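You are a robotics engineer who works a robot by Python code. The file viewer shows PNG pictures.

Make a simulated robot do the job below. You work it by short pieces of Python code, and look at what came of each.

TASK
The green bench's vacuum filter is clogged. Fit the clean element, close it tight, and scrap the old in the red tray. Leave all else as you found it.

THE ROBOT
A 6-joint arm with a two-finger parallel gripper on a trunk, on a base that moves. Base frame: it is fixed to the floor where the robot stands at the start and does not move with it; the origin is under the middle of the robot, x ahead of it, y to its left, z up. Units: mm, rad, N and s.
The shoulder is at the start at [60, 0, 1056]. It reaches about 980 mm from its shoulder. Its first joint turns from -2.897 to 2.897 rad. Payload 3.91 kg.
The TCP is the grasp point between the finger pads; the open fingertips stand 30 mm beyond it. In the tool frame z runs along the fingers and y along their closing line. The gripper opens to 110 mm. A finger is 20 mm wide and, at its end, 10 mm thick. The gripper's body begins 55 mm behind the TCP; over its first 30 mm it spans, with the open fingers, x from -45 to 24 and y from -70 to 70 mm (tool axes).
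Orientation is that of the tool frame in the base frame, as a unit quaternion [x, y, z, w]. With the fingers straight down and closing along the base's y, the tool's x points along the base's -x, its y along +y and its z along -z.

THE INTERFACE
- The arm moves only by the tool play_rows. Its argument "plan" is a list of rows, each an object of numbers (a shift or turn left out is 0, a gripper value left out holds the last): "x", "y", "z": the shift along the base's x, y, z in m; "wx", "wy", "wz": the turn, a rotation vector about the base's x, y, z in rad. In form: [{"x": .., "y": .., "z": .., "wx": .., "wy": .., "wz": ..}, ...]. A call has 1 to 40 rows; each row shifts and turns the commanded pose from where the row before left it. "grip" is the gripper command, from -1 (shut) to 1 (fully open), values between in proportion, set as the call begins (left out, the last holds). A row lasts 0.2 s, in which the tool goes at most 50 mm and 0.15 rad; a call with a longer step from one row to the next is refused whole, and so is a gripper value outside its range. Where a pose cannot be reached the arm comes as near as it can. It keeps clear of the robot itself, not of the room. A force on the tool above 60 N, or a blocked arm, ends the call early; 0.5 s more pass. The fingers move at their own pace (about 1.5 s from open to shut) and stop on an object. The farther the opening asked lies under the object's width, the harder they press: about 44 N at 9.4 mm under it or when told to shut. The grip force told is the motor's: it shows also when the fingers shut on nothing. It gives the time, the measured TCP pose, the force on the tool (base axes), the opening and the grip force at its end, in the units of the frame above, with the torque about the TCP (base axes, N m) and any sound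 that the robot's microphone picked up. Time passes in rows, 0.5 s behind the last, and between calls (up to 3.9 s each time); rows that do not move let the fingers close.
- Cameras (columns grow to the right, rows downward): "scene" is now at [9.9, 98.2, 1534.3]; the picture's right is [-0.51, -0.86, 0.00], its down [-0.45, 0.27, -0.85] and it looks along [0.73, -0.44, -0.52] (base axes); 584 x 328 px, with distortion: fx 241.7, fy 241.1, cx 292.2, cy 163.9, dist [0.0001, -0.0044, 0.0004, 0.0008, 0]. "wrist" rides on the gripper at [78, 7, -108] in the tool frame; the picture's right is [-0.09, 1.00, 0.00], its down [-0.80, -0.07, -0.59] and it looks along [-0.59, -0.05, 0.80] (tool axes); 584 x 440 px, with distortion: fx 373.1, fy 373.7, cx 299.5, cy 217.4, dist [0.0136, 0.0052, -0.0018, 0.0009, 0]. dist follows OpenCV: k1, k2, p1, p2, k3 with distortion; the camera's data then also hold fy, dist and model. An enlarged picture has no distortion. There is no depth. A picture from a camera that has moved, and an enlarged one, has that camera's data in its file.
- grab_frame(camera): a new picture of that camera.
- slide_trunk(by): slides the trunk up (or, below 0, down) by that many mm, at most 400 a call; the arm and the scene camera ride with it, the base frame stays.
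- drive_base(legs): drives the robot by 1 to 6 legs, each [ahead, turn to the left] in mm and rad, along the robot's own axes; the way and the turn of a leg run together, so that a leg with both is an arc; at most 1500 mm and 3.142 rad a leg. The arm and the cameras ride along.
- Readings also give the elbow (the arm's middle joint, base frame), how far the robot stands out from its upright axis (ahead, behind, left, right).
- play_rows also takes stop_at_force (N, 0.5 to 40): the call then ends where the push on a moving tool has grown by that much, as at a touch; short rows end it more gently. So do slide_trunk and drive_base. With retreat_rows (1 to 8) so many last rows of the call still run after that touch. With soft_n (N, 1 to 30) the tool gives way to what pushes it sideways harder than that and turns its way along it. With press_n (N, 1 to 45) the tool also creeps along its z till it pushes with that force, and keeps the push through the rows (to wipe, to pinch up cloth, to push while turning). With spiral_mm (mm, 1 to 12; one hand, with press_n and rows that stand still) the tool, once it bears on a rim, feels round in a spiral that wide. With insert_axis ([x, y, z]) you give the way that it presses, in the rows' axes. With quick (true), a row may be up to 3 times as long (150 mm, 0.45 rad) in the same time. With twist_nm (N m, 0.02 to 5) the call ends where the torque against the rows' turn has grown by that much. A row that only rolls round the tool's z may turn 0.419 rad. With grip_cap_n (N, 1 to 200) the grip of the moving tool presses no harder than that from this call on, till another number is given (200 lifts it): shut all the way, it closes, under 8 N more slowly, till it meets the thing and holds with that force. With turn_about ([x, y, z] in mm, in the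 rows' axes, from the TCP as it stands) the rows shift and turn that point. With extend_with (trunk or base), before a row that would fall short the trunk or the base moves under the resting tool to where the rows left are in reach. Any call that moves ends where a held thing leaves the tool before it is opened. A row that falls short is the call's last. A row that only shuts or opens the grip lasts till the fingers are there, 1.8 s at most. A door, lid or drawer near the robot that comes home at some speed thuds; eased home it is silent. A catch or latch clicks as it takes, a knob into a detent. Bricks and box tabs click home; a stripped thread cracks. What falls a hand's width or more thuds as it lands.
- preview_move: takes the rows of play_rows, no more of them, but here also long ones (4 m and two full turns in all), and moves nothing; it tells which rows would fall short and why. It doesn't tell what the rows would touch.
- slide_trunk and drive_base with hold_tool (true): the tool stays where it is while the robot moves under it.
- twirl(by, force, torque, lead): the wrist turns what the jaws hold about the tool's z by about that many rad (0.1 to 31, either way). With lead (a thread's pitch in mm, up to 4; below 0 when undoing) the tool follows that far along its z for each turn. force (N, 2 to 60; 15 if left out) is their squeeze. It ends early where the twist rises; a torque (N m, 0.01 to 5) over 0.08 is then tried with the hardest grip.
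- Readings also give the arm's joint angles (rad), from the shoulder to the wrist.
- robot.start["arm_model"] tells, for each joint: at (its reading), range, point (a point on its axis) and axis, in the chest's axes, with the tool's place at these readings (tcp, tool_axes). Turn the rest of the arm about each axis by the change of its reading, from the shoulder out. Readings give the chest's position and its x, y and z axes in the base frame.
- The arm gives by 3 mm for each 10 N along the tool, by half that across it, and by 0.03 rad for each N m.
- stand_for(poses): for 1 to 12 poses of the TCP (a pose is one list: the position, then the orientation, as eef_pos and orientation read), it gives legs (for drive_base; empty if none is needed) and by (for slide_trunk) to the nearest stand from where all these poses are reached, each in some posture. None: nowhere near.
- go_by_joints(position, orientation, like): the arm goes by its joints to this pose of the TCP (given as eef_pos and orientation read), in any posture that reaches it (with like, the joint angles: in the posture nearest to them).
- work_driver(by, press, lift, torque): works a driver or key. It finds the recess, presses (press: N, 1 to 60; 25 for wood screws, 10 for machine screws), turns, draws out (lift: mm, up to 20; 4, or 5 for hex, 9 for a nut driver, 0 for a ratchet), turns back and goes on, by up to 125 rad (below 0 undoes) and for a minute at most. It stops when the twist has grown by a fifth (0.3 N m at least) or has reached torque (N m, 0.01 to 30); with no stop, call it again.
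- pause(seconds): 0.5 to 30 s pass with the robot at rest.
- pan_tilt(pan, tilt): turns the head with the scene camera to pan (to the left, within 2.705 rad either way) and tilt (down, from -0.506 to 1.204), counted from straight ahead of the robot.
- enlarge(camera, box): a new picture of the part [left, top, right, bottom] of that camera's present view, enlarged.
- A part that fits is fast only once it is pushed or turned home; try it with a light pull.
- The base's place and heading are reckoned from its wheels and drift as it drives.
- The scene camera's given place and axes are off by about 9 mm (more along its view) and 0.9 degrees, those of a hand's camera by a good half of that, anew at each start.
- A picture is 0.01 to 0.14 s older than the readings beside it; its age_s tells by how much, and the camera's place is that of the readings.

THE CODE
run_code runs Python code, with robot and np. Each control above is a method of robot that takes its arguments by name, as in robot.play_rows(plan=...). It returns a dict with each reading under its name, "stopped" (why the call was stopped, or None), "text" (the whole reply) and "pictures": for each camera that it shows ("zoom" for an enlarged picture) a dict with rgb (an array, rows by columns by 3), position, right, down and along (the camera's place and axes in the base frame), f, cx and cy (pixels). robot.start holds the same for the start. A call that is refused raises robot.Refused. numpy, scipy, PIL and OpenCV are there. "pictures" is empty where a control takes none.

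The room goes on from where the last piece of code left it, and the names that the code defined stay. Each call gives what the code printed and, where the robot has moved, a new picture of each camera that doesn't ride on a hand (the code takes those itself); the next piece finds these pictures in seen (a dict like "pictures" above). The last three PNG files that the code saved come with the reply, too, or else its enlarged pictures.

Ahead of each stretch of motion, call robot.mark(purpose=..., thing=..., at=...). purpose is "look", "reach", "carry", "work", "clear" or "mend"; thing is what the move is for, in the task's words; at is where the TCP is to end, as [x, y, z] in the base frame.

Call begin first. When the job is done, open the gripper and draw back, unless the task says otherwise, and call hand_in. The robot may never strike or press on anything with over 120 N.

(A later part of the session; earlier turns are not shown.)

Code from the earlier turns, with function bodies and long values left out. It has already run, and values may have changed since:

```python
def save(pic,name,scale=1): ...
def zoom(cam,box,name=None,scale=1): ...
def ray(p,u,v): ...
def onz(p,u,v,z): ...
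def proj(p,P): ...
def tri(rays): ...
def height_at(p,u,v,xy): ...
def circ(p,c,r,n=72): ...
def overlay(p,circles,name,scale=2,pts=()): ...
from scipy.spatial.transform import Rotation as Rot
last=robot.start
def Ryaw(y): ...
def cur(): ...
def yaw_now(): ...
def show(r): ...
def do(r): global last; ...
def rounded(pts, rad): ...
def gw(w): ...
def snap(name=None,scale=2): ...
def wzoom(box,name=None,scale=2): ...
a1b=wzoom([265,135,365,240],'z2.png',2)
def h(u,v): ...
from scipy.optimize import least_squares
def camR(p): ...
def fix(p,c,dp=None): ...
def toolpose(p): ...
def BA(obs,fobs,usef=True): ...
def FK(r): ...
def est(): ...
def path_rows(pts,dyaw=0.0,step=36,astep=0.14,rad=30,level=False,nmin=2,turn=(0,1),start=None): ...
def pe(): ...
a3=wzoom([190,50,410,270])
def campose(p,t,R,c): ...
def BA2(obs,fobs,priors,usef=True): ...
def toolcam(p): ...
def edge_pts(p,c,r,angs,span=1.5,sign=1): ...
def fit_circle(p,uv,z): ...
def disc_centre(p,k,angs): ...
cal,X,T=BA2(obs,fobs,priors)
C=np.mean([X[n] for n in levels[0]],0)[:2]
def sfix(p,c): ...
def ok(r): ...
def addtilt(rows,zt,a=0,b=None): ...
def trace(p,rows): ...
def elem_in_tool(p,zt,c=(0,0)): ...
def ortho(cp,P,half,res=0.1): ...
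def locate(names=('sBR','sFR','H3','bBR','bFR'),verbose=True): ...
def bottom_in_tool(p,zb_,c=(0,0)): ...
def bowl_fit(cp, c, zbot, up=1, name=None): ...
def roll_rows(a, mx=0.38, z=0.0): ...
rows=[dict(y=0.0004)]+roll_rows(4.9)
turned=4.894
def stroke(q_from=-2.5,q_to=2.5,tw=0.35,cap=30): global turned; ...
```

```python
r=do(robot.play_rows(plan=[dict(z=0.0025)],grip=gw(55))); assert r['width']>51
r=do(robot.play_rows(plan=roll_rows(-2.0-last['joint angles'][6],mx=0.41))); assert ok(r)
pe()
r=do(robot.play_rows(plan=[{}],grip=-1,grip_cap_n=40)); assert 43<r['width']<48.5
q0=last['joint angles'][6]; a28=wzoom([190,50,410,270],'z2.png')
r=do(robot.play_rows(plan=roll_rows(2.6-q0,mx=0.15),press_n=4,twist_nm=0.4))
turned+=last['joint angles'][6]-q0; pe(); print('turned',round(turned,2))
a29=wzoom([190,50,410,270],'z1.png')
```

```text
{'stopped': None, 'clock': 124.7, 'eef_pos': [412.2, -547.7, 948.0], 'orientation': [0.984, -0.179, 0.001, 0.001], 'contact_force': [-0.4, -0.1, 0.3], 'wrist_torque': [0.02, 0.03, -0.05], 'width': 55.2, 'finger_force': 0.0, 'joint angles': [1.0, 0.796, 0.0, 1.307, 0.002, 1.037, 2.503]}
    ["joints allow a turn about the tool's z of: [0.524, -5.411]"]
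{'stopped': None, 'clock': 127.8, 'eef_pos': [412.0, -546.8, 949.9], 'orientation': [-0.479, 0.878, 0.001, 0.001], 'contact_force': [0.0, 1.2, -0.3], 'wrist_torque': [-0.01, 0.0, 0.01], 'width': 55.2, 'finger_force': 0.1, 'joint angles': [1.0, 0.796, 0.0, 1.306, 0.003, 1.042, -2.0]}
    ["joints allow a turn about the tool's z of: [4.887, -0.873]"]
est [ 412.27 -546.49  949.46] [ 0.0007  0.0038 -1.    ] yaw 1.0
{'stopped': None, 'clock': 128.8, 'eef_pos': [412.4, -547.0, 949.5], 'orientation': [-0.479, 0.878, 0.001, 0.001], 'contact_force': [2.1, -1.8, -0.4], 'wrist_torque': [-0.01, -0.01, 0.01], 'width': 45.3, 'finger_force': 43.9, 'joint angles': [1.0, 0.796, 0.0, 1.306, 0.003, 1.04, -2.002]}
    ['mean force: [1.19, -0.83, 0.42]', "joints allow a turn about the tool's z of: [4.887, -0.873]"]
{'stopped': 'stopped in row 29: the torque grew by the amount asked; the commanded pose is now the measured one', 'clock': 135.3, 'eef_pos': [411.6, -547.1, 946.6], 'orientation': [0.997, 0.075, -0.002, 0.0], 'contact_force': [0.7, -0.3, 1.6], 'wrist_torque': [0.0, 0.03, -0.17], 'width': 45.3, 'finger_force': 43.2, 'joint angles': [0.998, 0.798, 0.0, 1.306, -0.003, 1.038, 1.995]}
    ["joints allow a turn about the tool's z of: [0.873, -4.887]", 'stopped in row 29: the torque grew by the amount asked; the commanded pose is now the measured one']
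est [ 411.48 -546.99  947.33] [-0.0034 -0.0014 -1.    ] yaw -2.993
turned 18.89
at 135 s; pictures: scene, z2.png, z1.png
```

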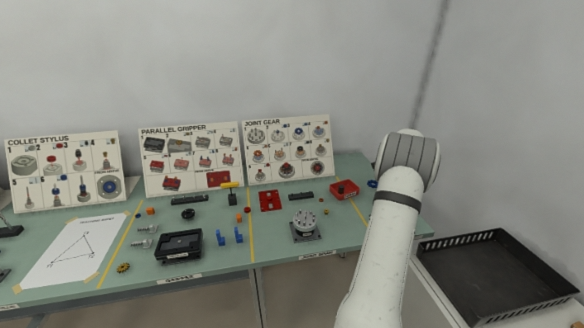

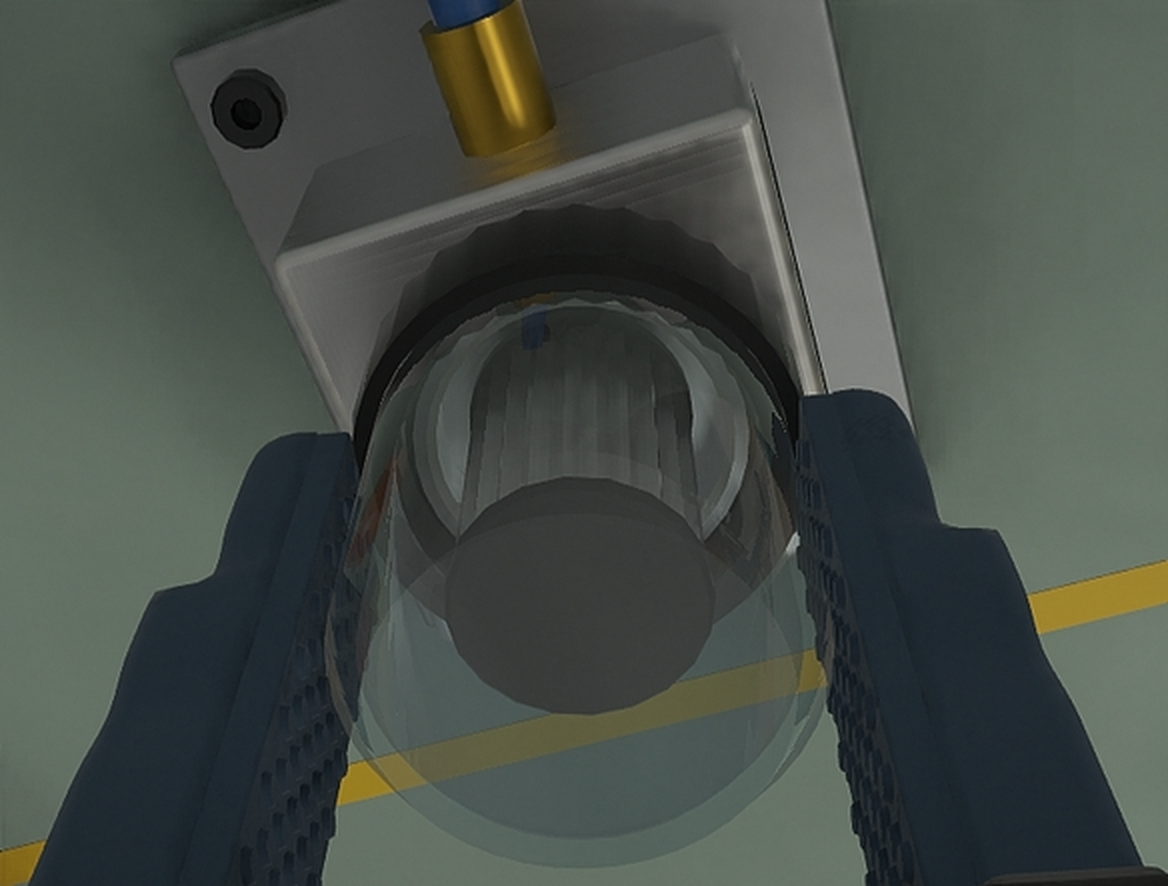

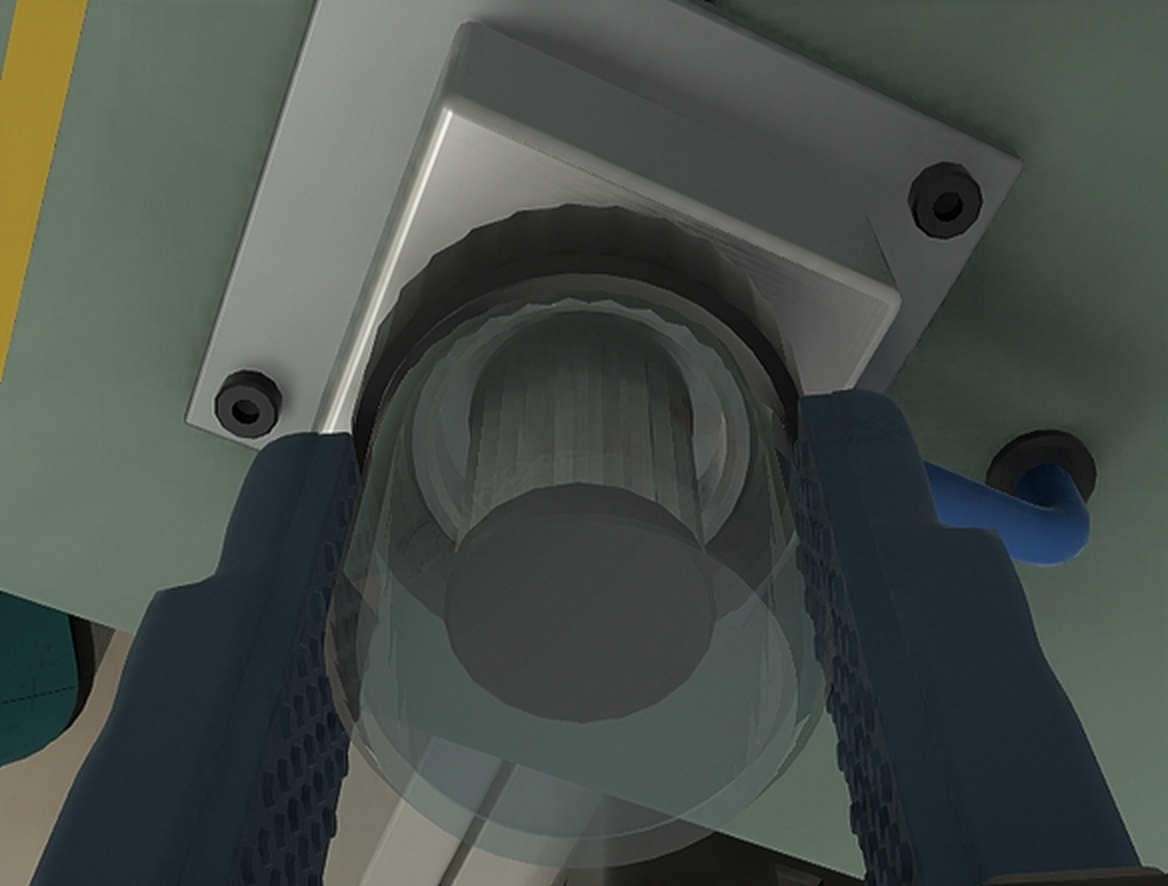

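```python
def phases(cp,pts): 
    P=np.array([onz(cp,*h(*q),900.5)[:2]-C for q in pts]); return np.degrees(np.arctan2(P[:,1],P[:,0])).round(1),np.linalg.norm(P,axis=1).round(1)
print(phases(campose(a3,*T[3],cal),[(468,226),(510,209),(562,198),(608,200),(657,210),(700,229),(740,261)]))
E29=est()
print(phases(campose(a29,np.r_[C,947.6],E29[1],cal),[(434,257),(476,229),(522,213),(572,205),(619,207),(667,217),(712,241)]))
robot.mark(purpose='work',thing='vacuum filter bowl (tighten)',at=[412.4,-546.9,947.5])
q0=last['joint angles'][6]
r=do(robot.play_rows(plan=[dict(wz=-0.02)]*24,twist_nm=1.1))
turned+=last['joint angles'][6]-q0; pe(); print('turned',round(turned,3))
a30=wzoom([190,50,410,270],'z1.png')
```

```text
(array([94. , 82.5, 69.2, 57.9, 45.5, 33.7, 20.6]), array([25. , 24.9, 25.1, 25.1, 25.3, 25.5, 25.5]))
(array([ 42.4,  29.7,  17.9,   5.8,  -5.4, -17.1, -29.5]), array([25.5, 25.6, 25.5, 25.6, 25.7, 25.9, 25.8]))
{'stopped': 'stopped in row 7: the torque grew by the amount asked; the commanded pose is now the measured one', 'clock': 138.1, 'eef_pos': [411.9, -547.0, 946.6], 'orientation': [0.999, 0.034, -0.003, 0.0], 'contact_force': [0.2, 1.1, 0.9], 'wrist_torque': [0.01, 0.0, 0.05], 'width': 44.7, 'finger_force': 40.4, 'joint angles': [0.998, 0.799, 0.0, 1.304, -0.005, 1.042, 2.08]}
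    ["joints allow a turn about the tool's z of: [0.873, -5.061]", 'stopped in row 7: the torque grew by the amount asked; the commanded pose is now the measured one']
est [ 412.07 -547.09  947.16] [-0.0055  0.0005 -1.    ] yaw -3.078
turned 18.978
at 138 s; pictures: scene, z1.png
```

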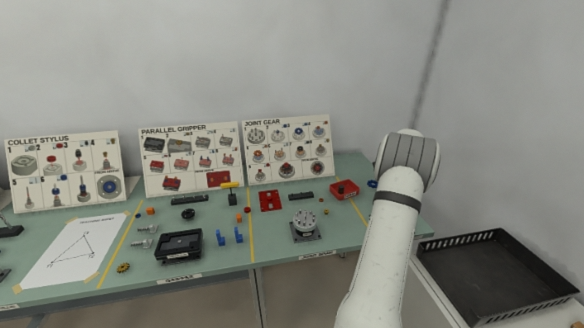

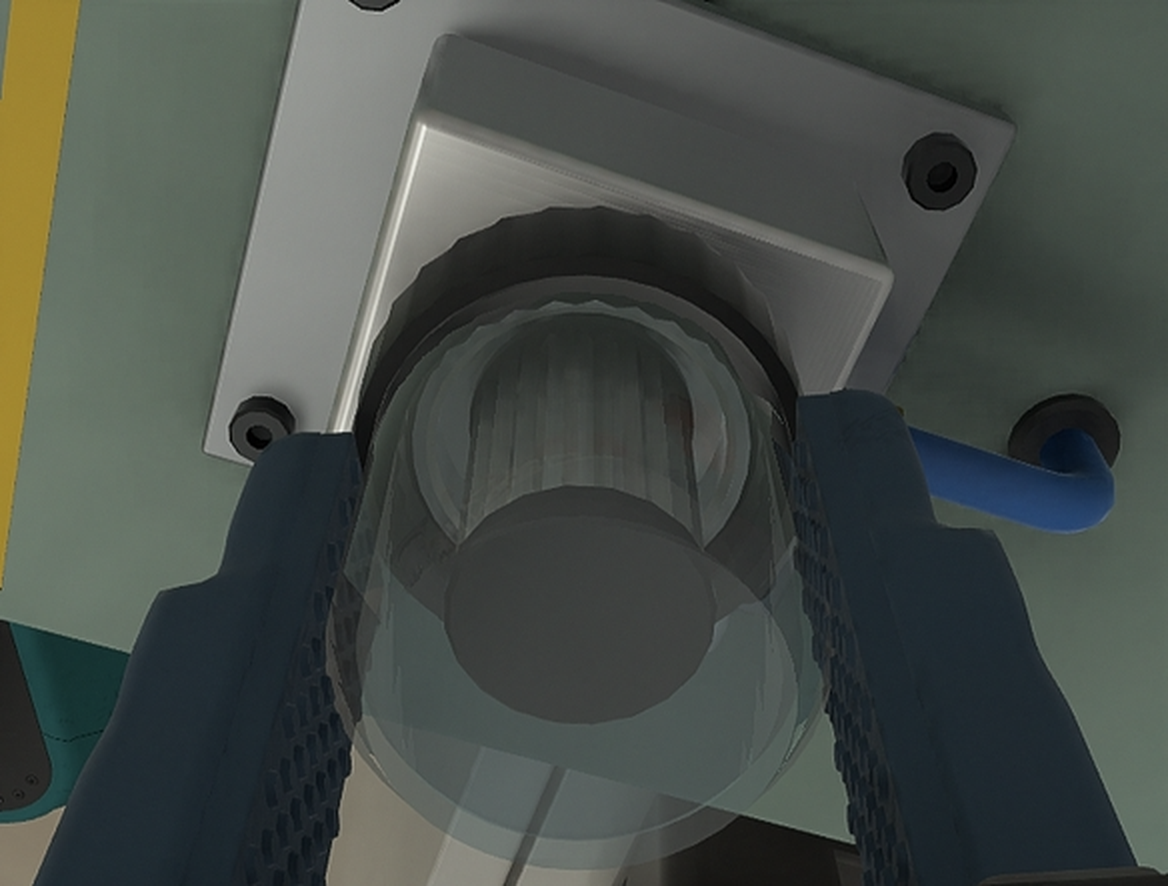

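```python
def pnp(ob,E):
    t0,Rr=E
    def res(x):
        return np.r_[x[:3]/0.7,x[3:]/0.002,np.ravel([(proj(campose(z,t0+x[:3],Rot.from_rotvec(x[3:])*Rr,cal),X[n])-h(*uv))/1.0 for z,n,uv in ob])]
    s=least_squares(res,np.zeros(6),x_scale='jac'); print('pose',(t0+s.x[:3]).round(2),'cost',round(2*s.cost,1)); return t0+s.x[:3],Rot.from_rotvec(s.x[3:])*Rr
T29=pnp([(a29,'sBR',(948,206)),(a29,'sFL',(245,411))],E29)
T30=pnp([(a30,'sBR',(941,176)),(a30,'sFL',(258,436))],est())
def knurl(cp):
    a0=np.arctan2(cp['position'][1]-C[1],cp['position'][0]-C[0]); A=a0+np.radians(np.linspace(-42,42,170))
    uv=edge_pts(cp,(*C,900.5),25.1,A,span=1.0); P=np.array([onz(cp,u,v,900.5)[:2]-C for u,v in uv]); rr=np.linalg.norm(P,axis=1)
    M=np.c_[np.cos(30*A),np.sin(30*A),np.ones_like(A),A-a0,(A-a0)**2]
    s=least_squares(lambda k:M@k-rr,np.r_[0,0,25,0,0],loss='cauchy',f_scale=0.1).x
    uv=edge_pts(cp,(*C,914.5),22.8,a0+np.radians(np.linspace(-40,40,30)),span=0.9,sign=-1)
    r2=np.median([np.linalg.norm(onz(cp,u,v,914.5)[:2]-C) for u,v in uv])
    return 'phase deg',round(np.degrees(np.arctan2(s[1],s[0]))/30%12,2),'amp',round(np.hypot(*s[:2]),2),'bottom edge r',round(s[2],2),'collar top edge r',round(r2,2)
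print('start',knurl(campose(a3,*T[3],cal)));print('start',knurl(campose(a1b,*T[1],cal)))
print('seated',knurl(campose(a29,*T29,cal)));print('snug',knurl(campose(a30,*T30,cal)))
```

```text
pose [ 411.86 -546.93  947.24] cost 0.4
pose [ 412.06 -547.08  947.21] cost 0.0
start ('phase deg', np.float64(9.07), 'amp', np.float64(0.16), 'bottom edge r', np.float64(25.05), 'collar top edge r', np.float64(23.07))
start ('phase deg', np.float64(8.52), 'amp', np.float64(0.11), 'bottom edge r', np.float64(25.16), 'collar top edge r', np.float64(23.07))
seated ('phase deg', np.float64(6.1), 'amp', np.float64(0.16), 'bottom edge r', np.float64(25.21), 'collar top edge r', np.float64(23.13))
snug ('phase deg', np.float64(4.99), 'amp', np.float64(0.17), 'bottom edge r', np.float64(25.15), 'collar top edge r', np.float64(23.13))
at 138 s; pictures: none, as the robot has not moved
```

```python
p=est()[0]
rows=path_rows([(p[0],p[1],1060)],step=32)
t=robot.preview_move(plan=rows)['text']; print(t); assert 'every row' in t
robot.mark(purpose='clear',thing='vacuum filter bowl',at=[float(p[0]),float(p[1]),1060])
r=do(robot.play_rows(plan=[{}],grip=gw(60))); assert r['width']>52
r=do(robot.play_rows(plan=rows,grip=1))
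v31=snap(); a31=wzoom([215,0,385,160],'z1.png')
zoom('scene',[290,160,400,250],'z2.png',2)
zoom('scene',[120,165,320,280],'z3.png',2)
```

```text
every row is in reach
{'stopped': None, 'clock': 138.8, 'eef_pos': [412.0, -547.1, 946.4], 'orientation': [0.999, 0.034, -0.003, 0.0], 'contact_force': [-0.5, 0.7, 0.2], 'wrist_torque': [0.0, 0.02, 0.01], 'width': 59.7, 'finger_force': 0.1, 'joint angles': [0.998, 0.799, 0.0, 1.304, -0.005, 1.04, 2.08]}
    ['mean force: [0.29, 0.2, -0.07]', "joints allow a turn about the tool's z of: [0.873, -5.061]"]
{'stopped': None, 'clock': 140.5, 'eef_pos': [411.6, -545.8, 1062.0], 'orientation': [0.999, 0.034, -0.003, 0.0], 'contact_force': [0.2, 0.2, 0.6], 'wrist_torque': [0.06, 0.03, -0.03], 'width': 109.5, 'finger_force': 0.1, 'joint angles': [0.998, 0.696, 0.0, 1.173, -0.005, 1.276, 2.079]}
    ["joints allow a turn about the tool's z of: [0.873, -5.061]"]
at 140 s; pictures: scene, z1.png, z2.png, z3.png
```

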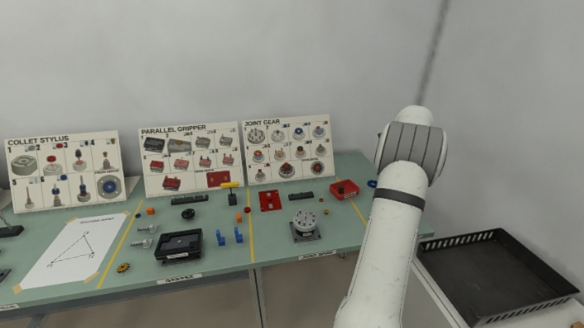

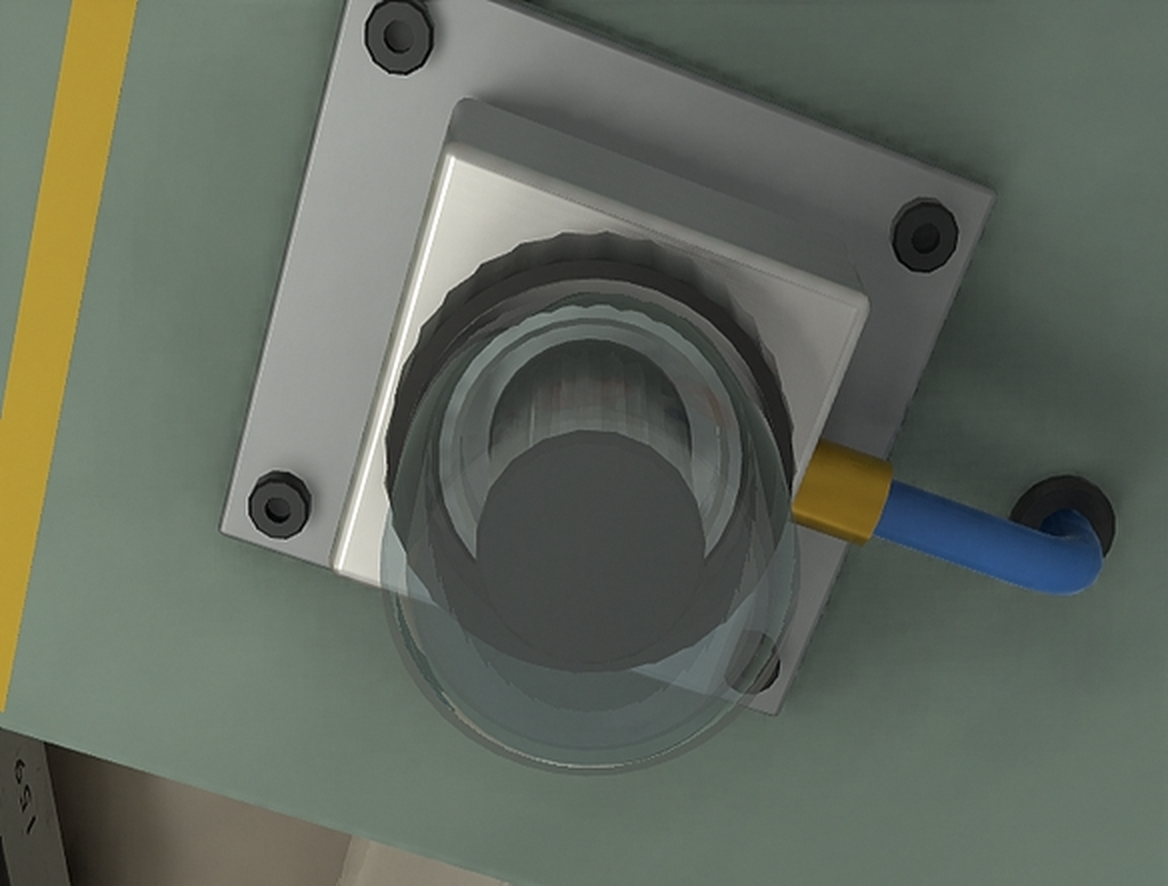

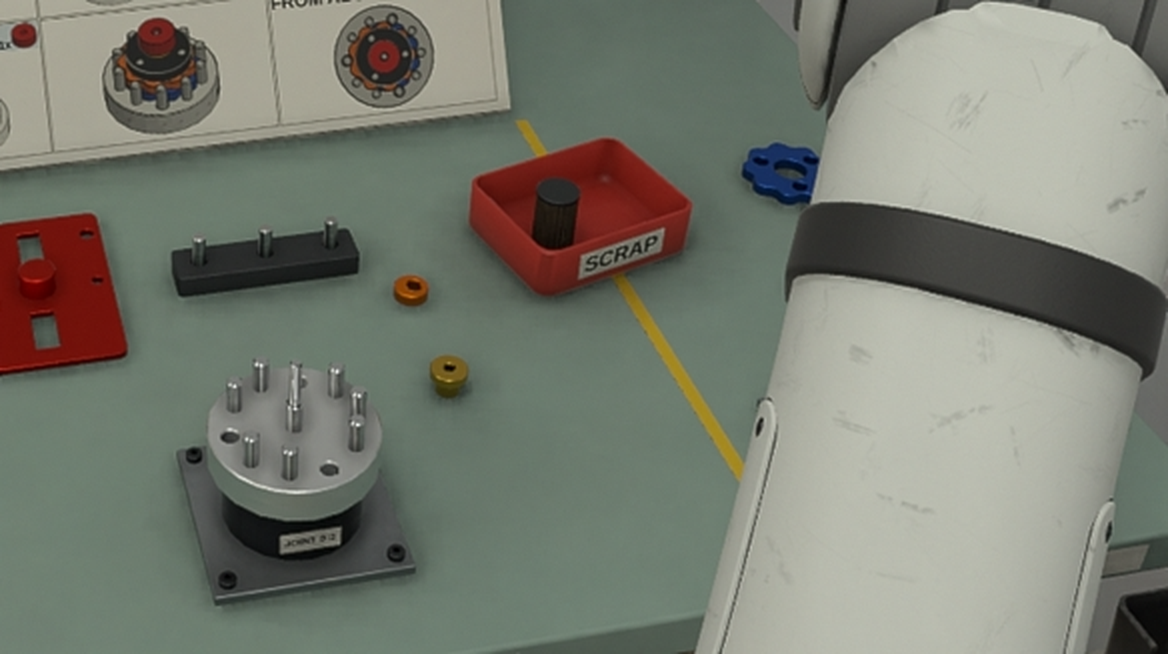

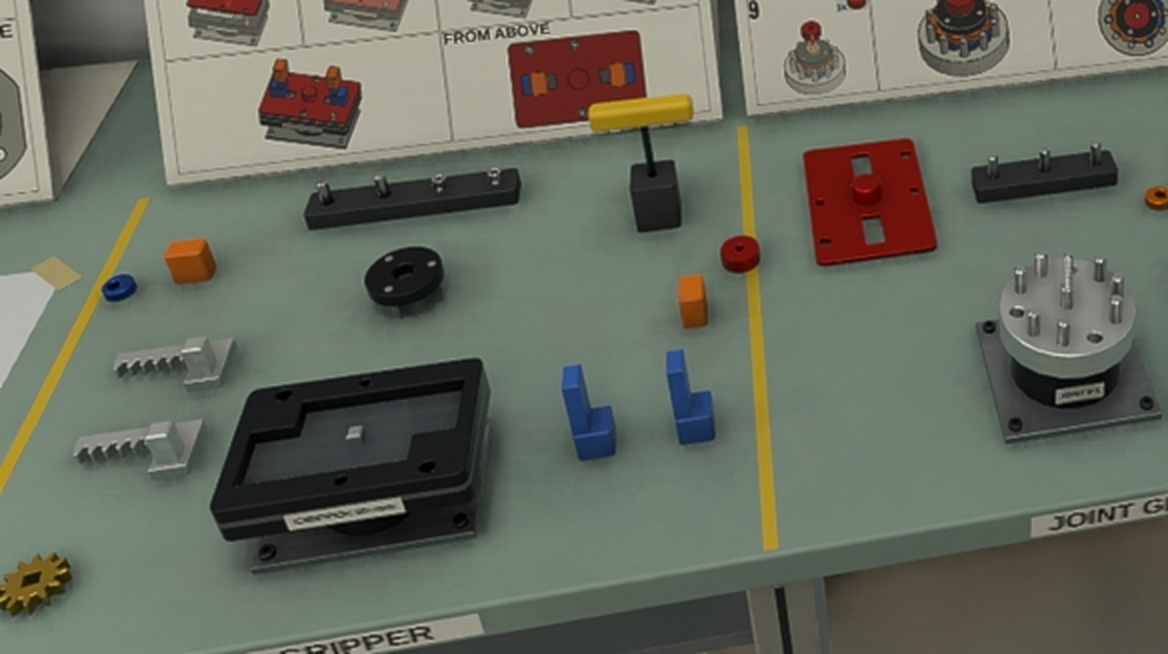

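Request:
hand_in()

```text
Handed in.
```

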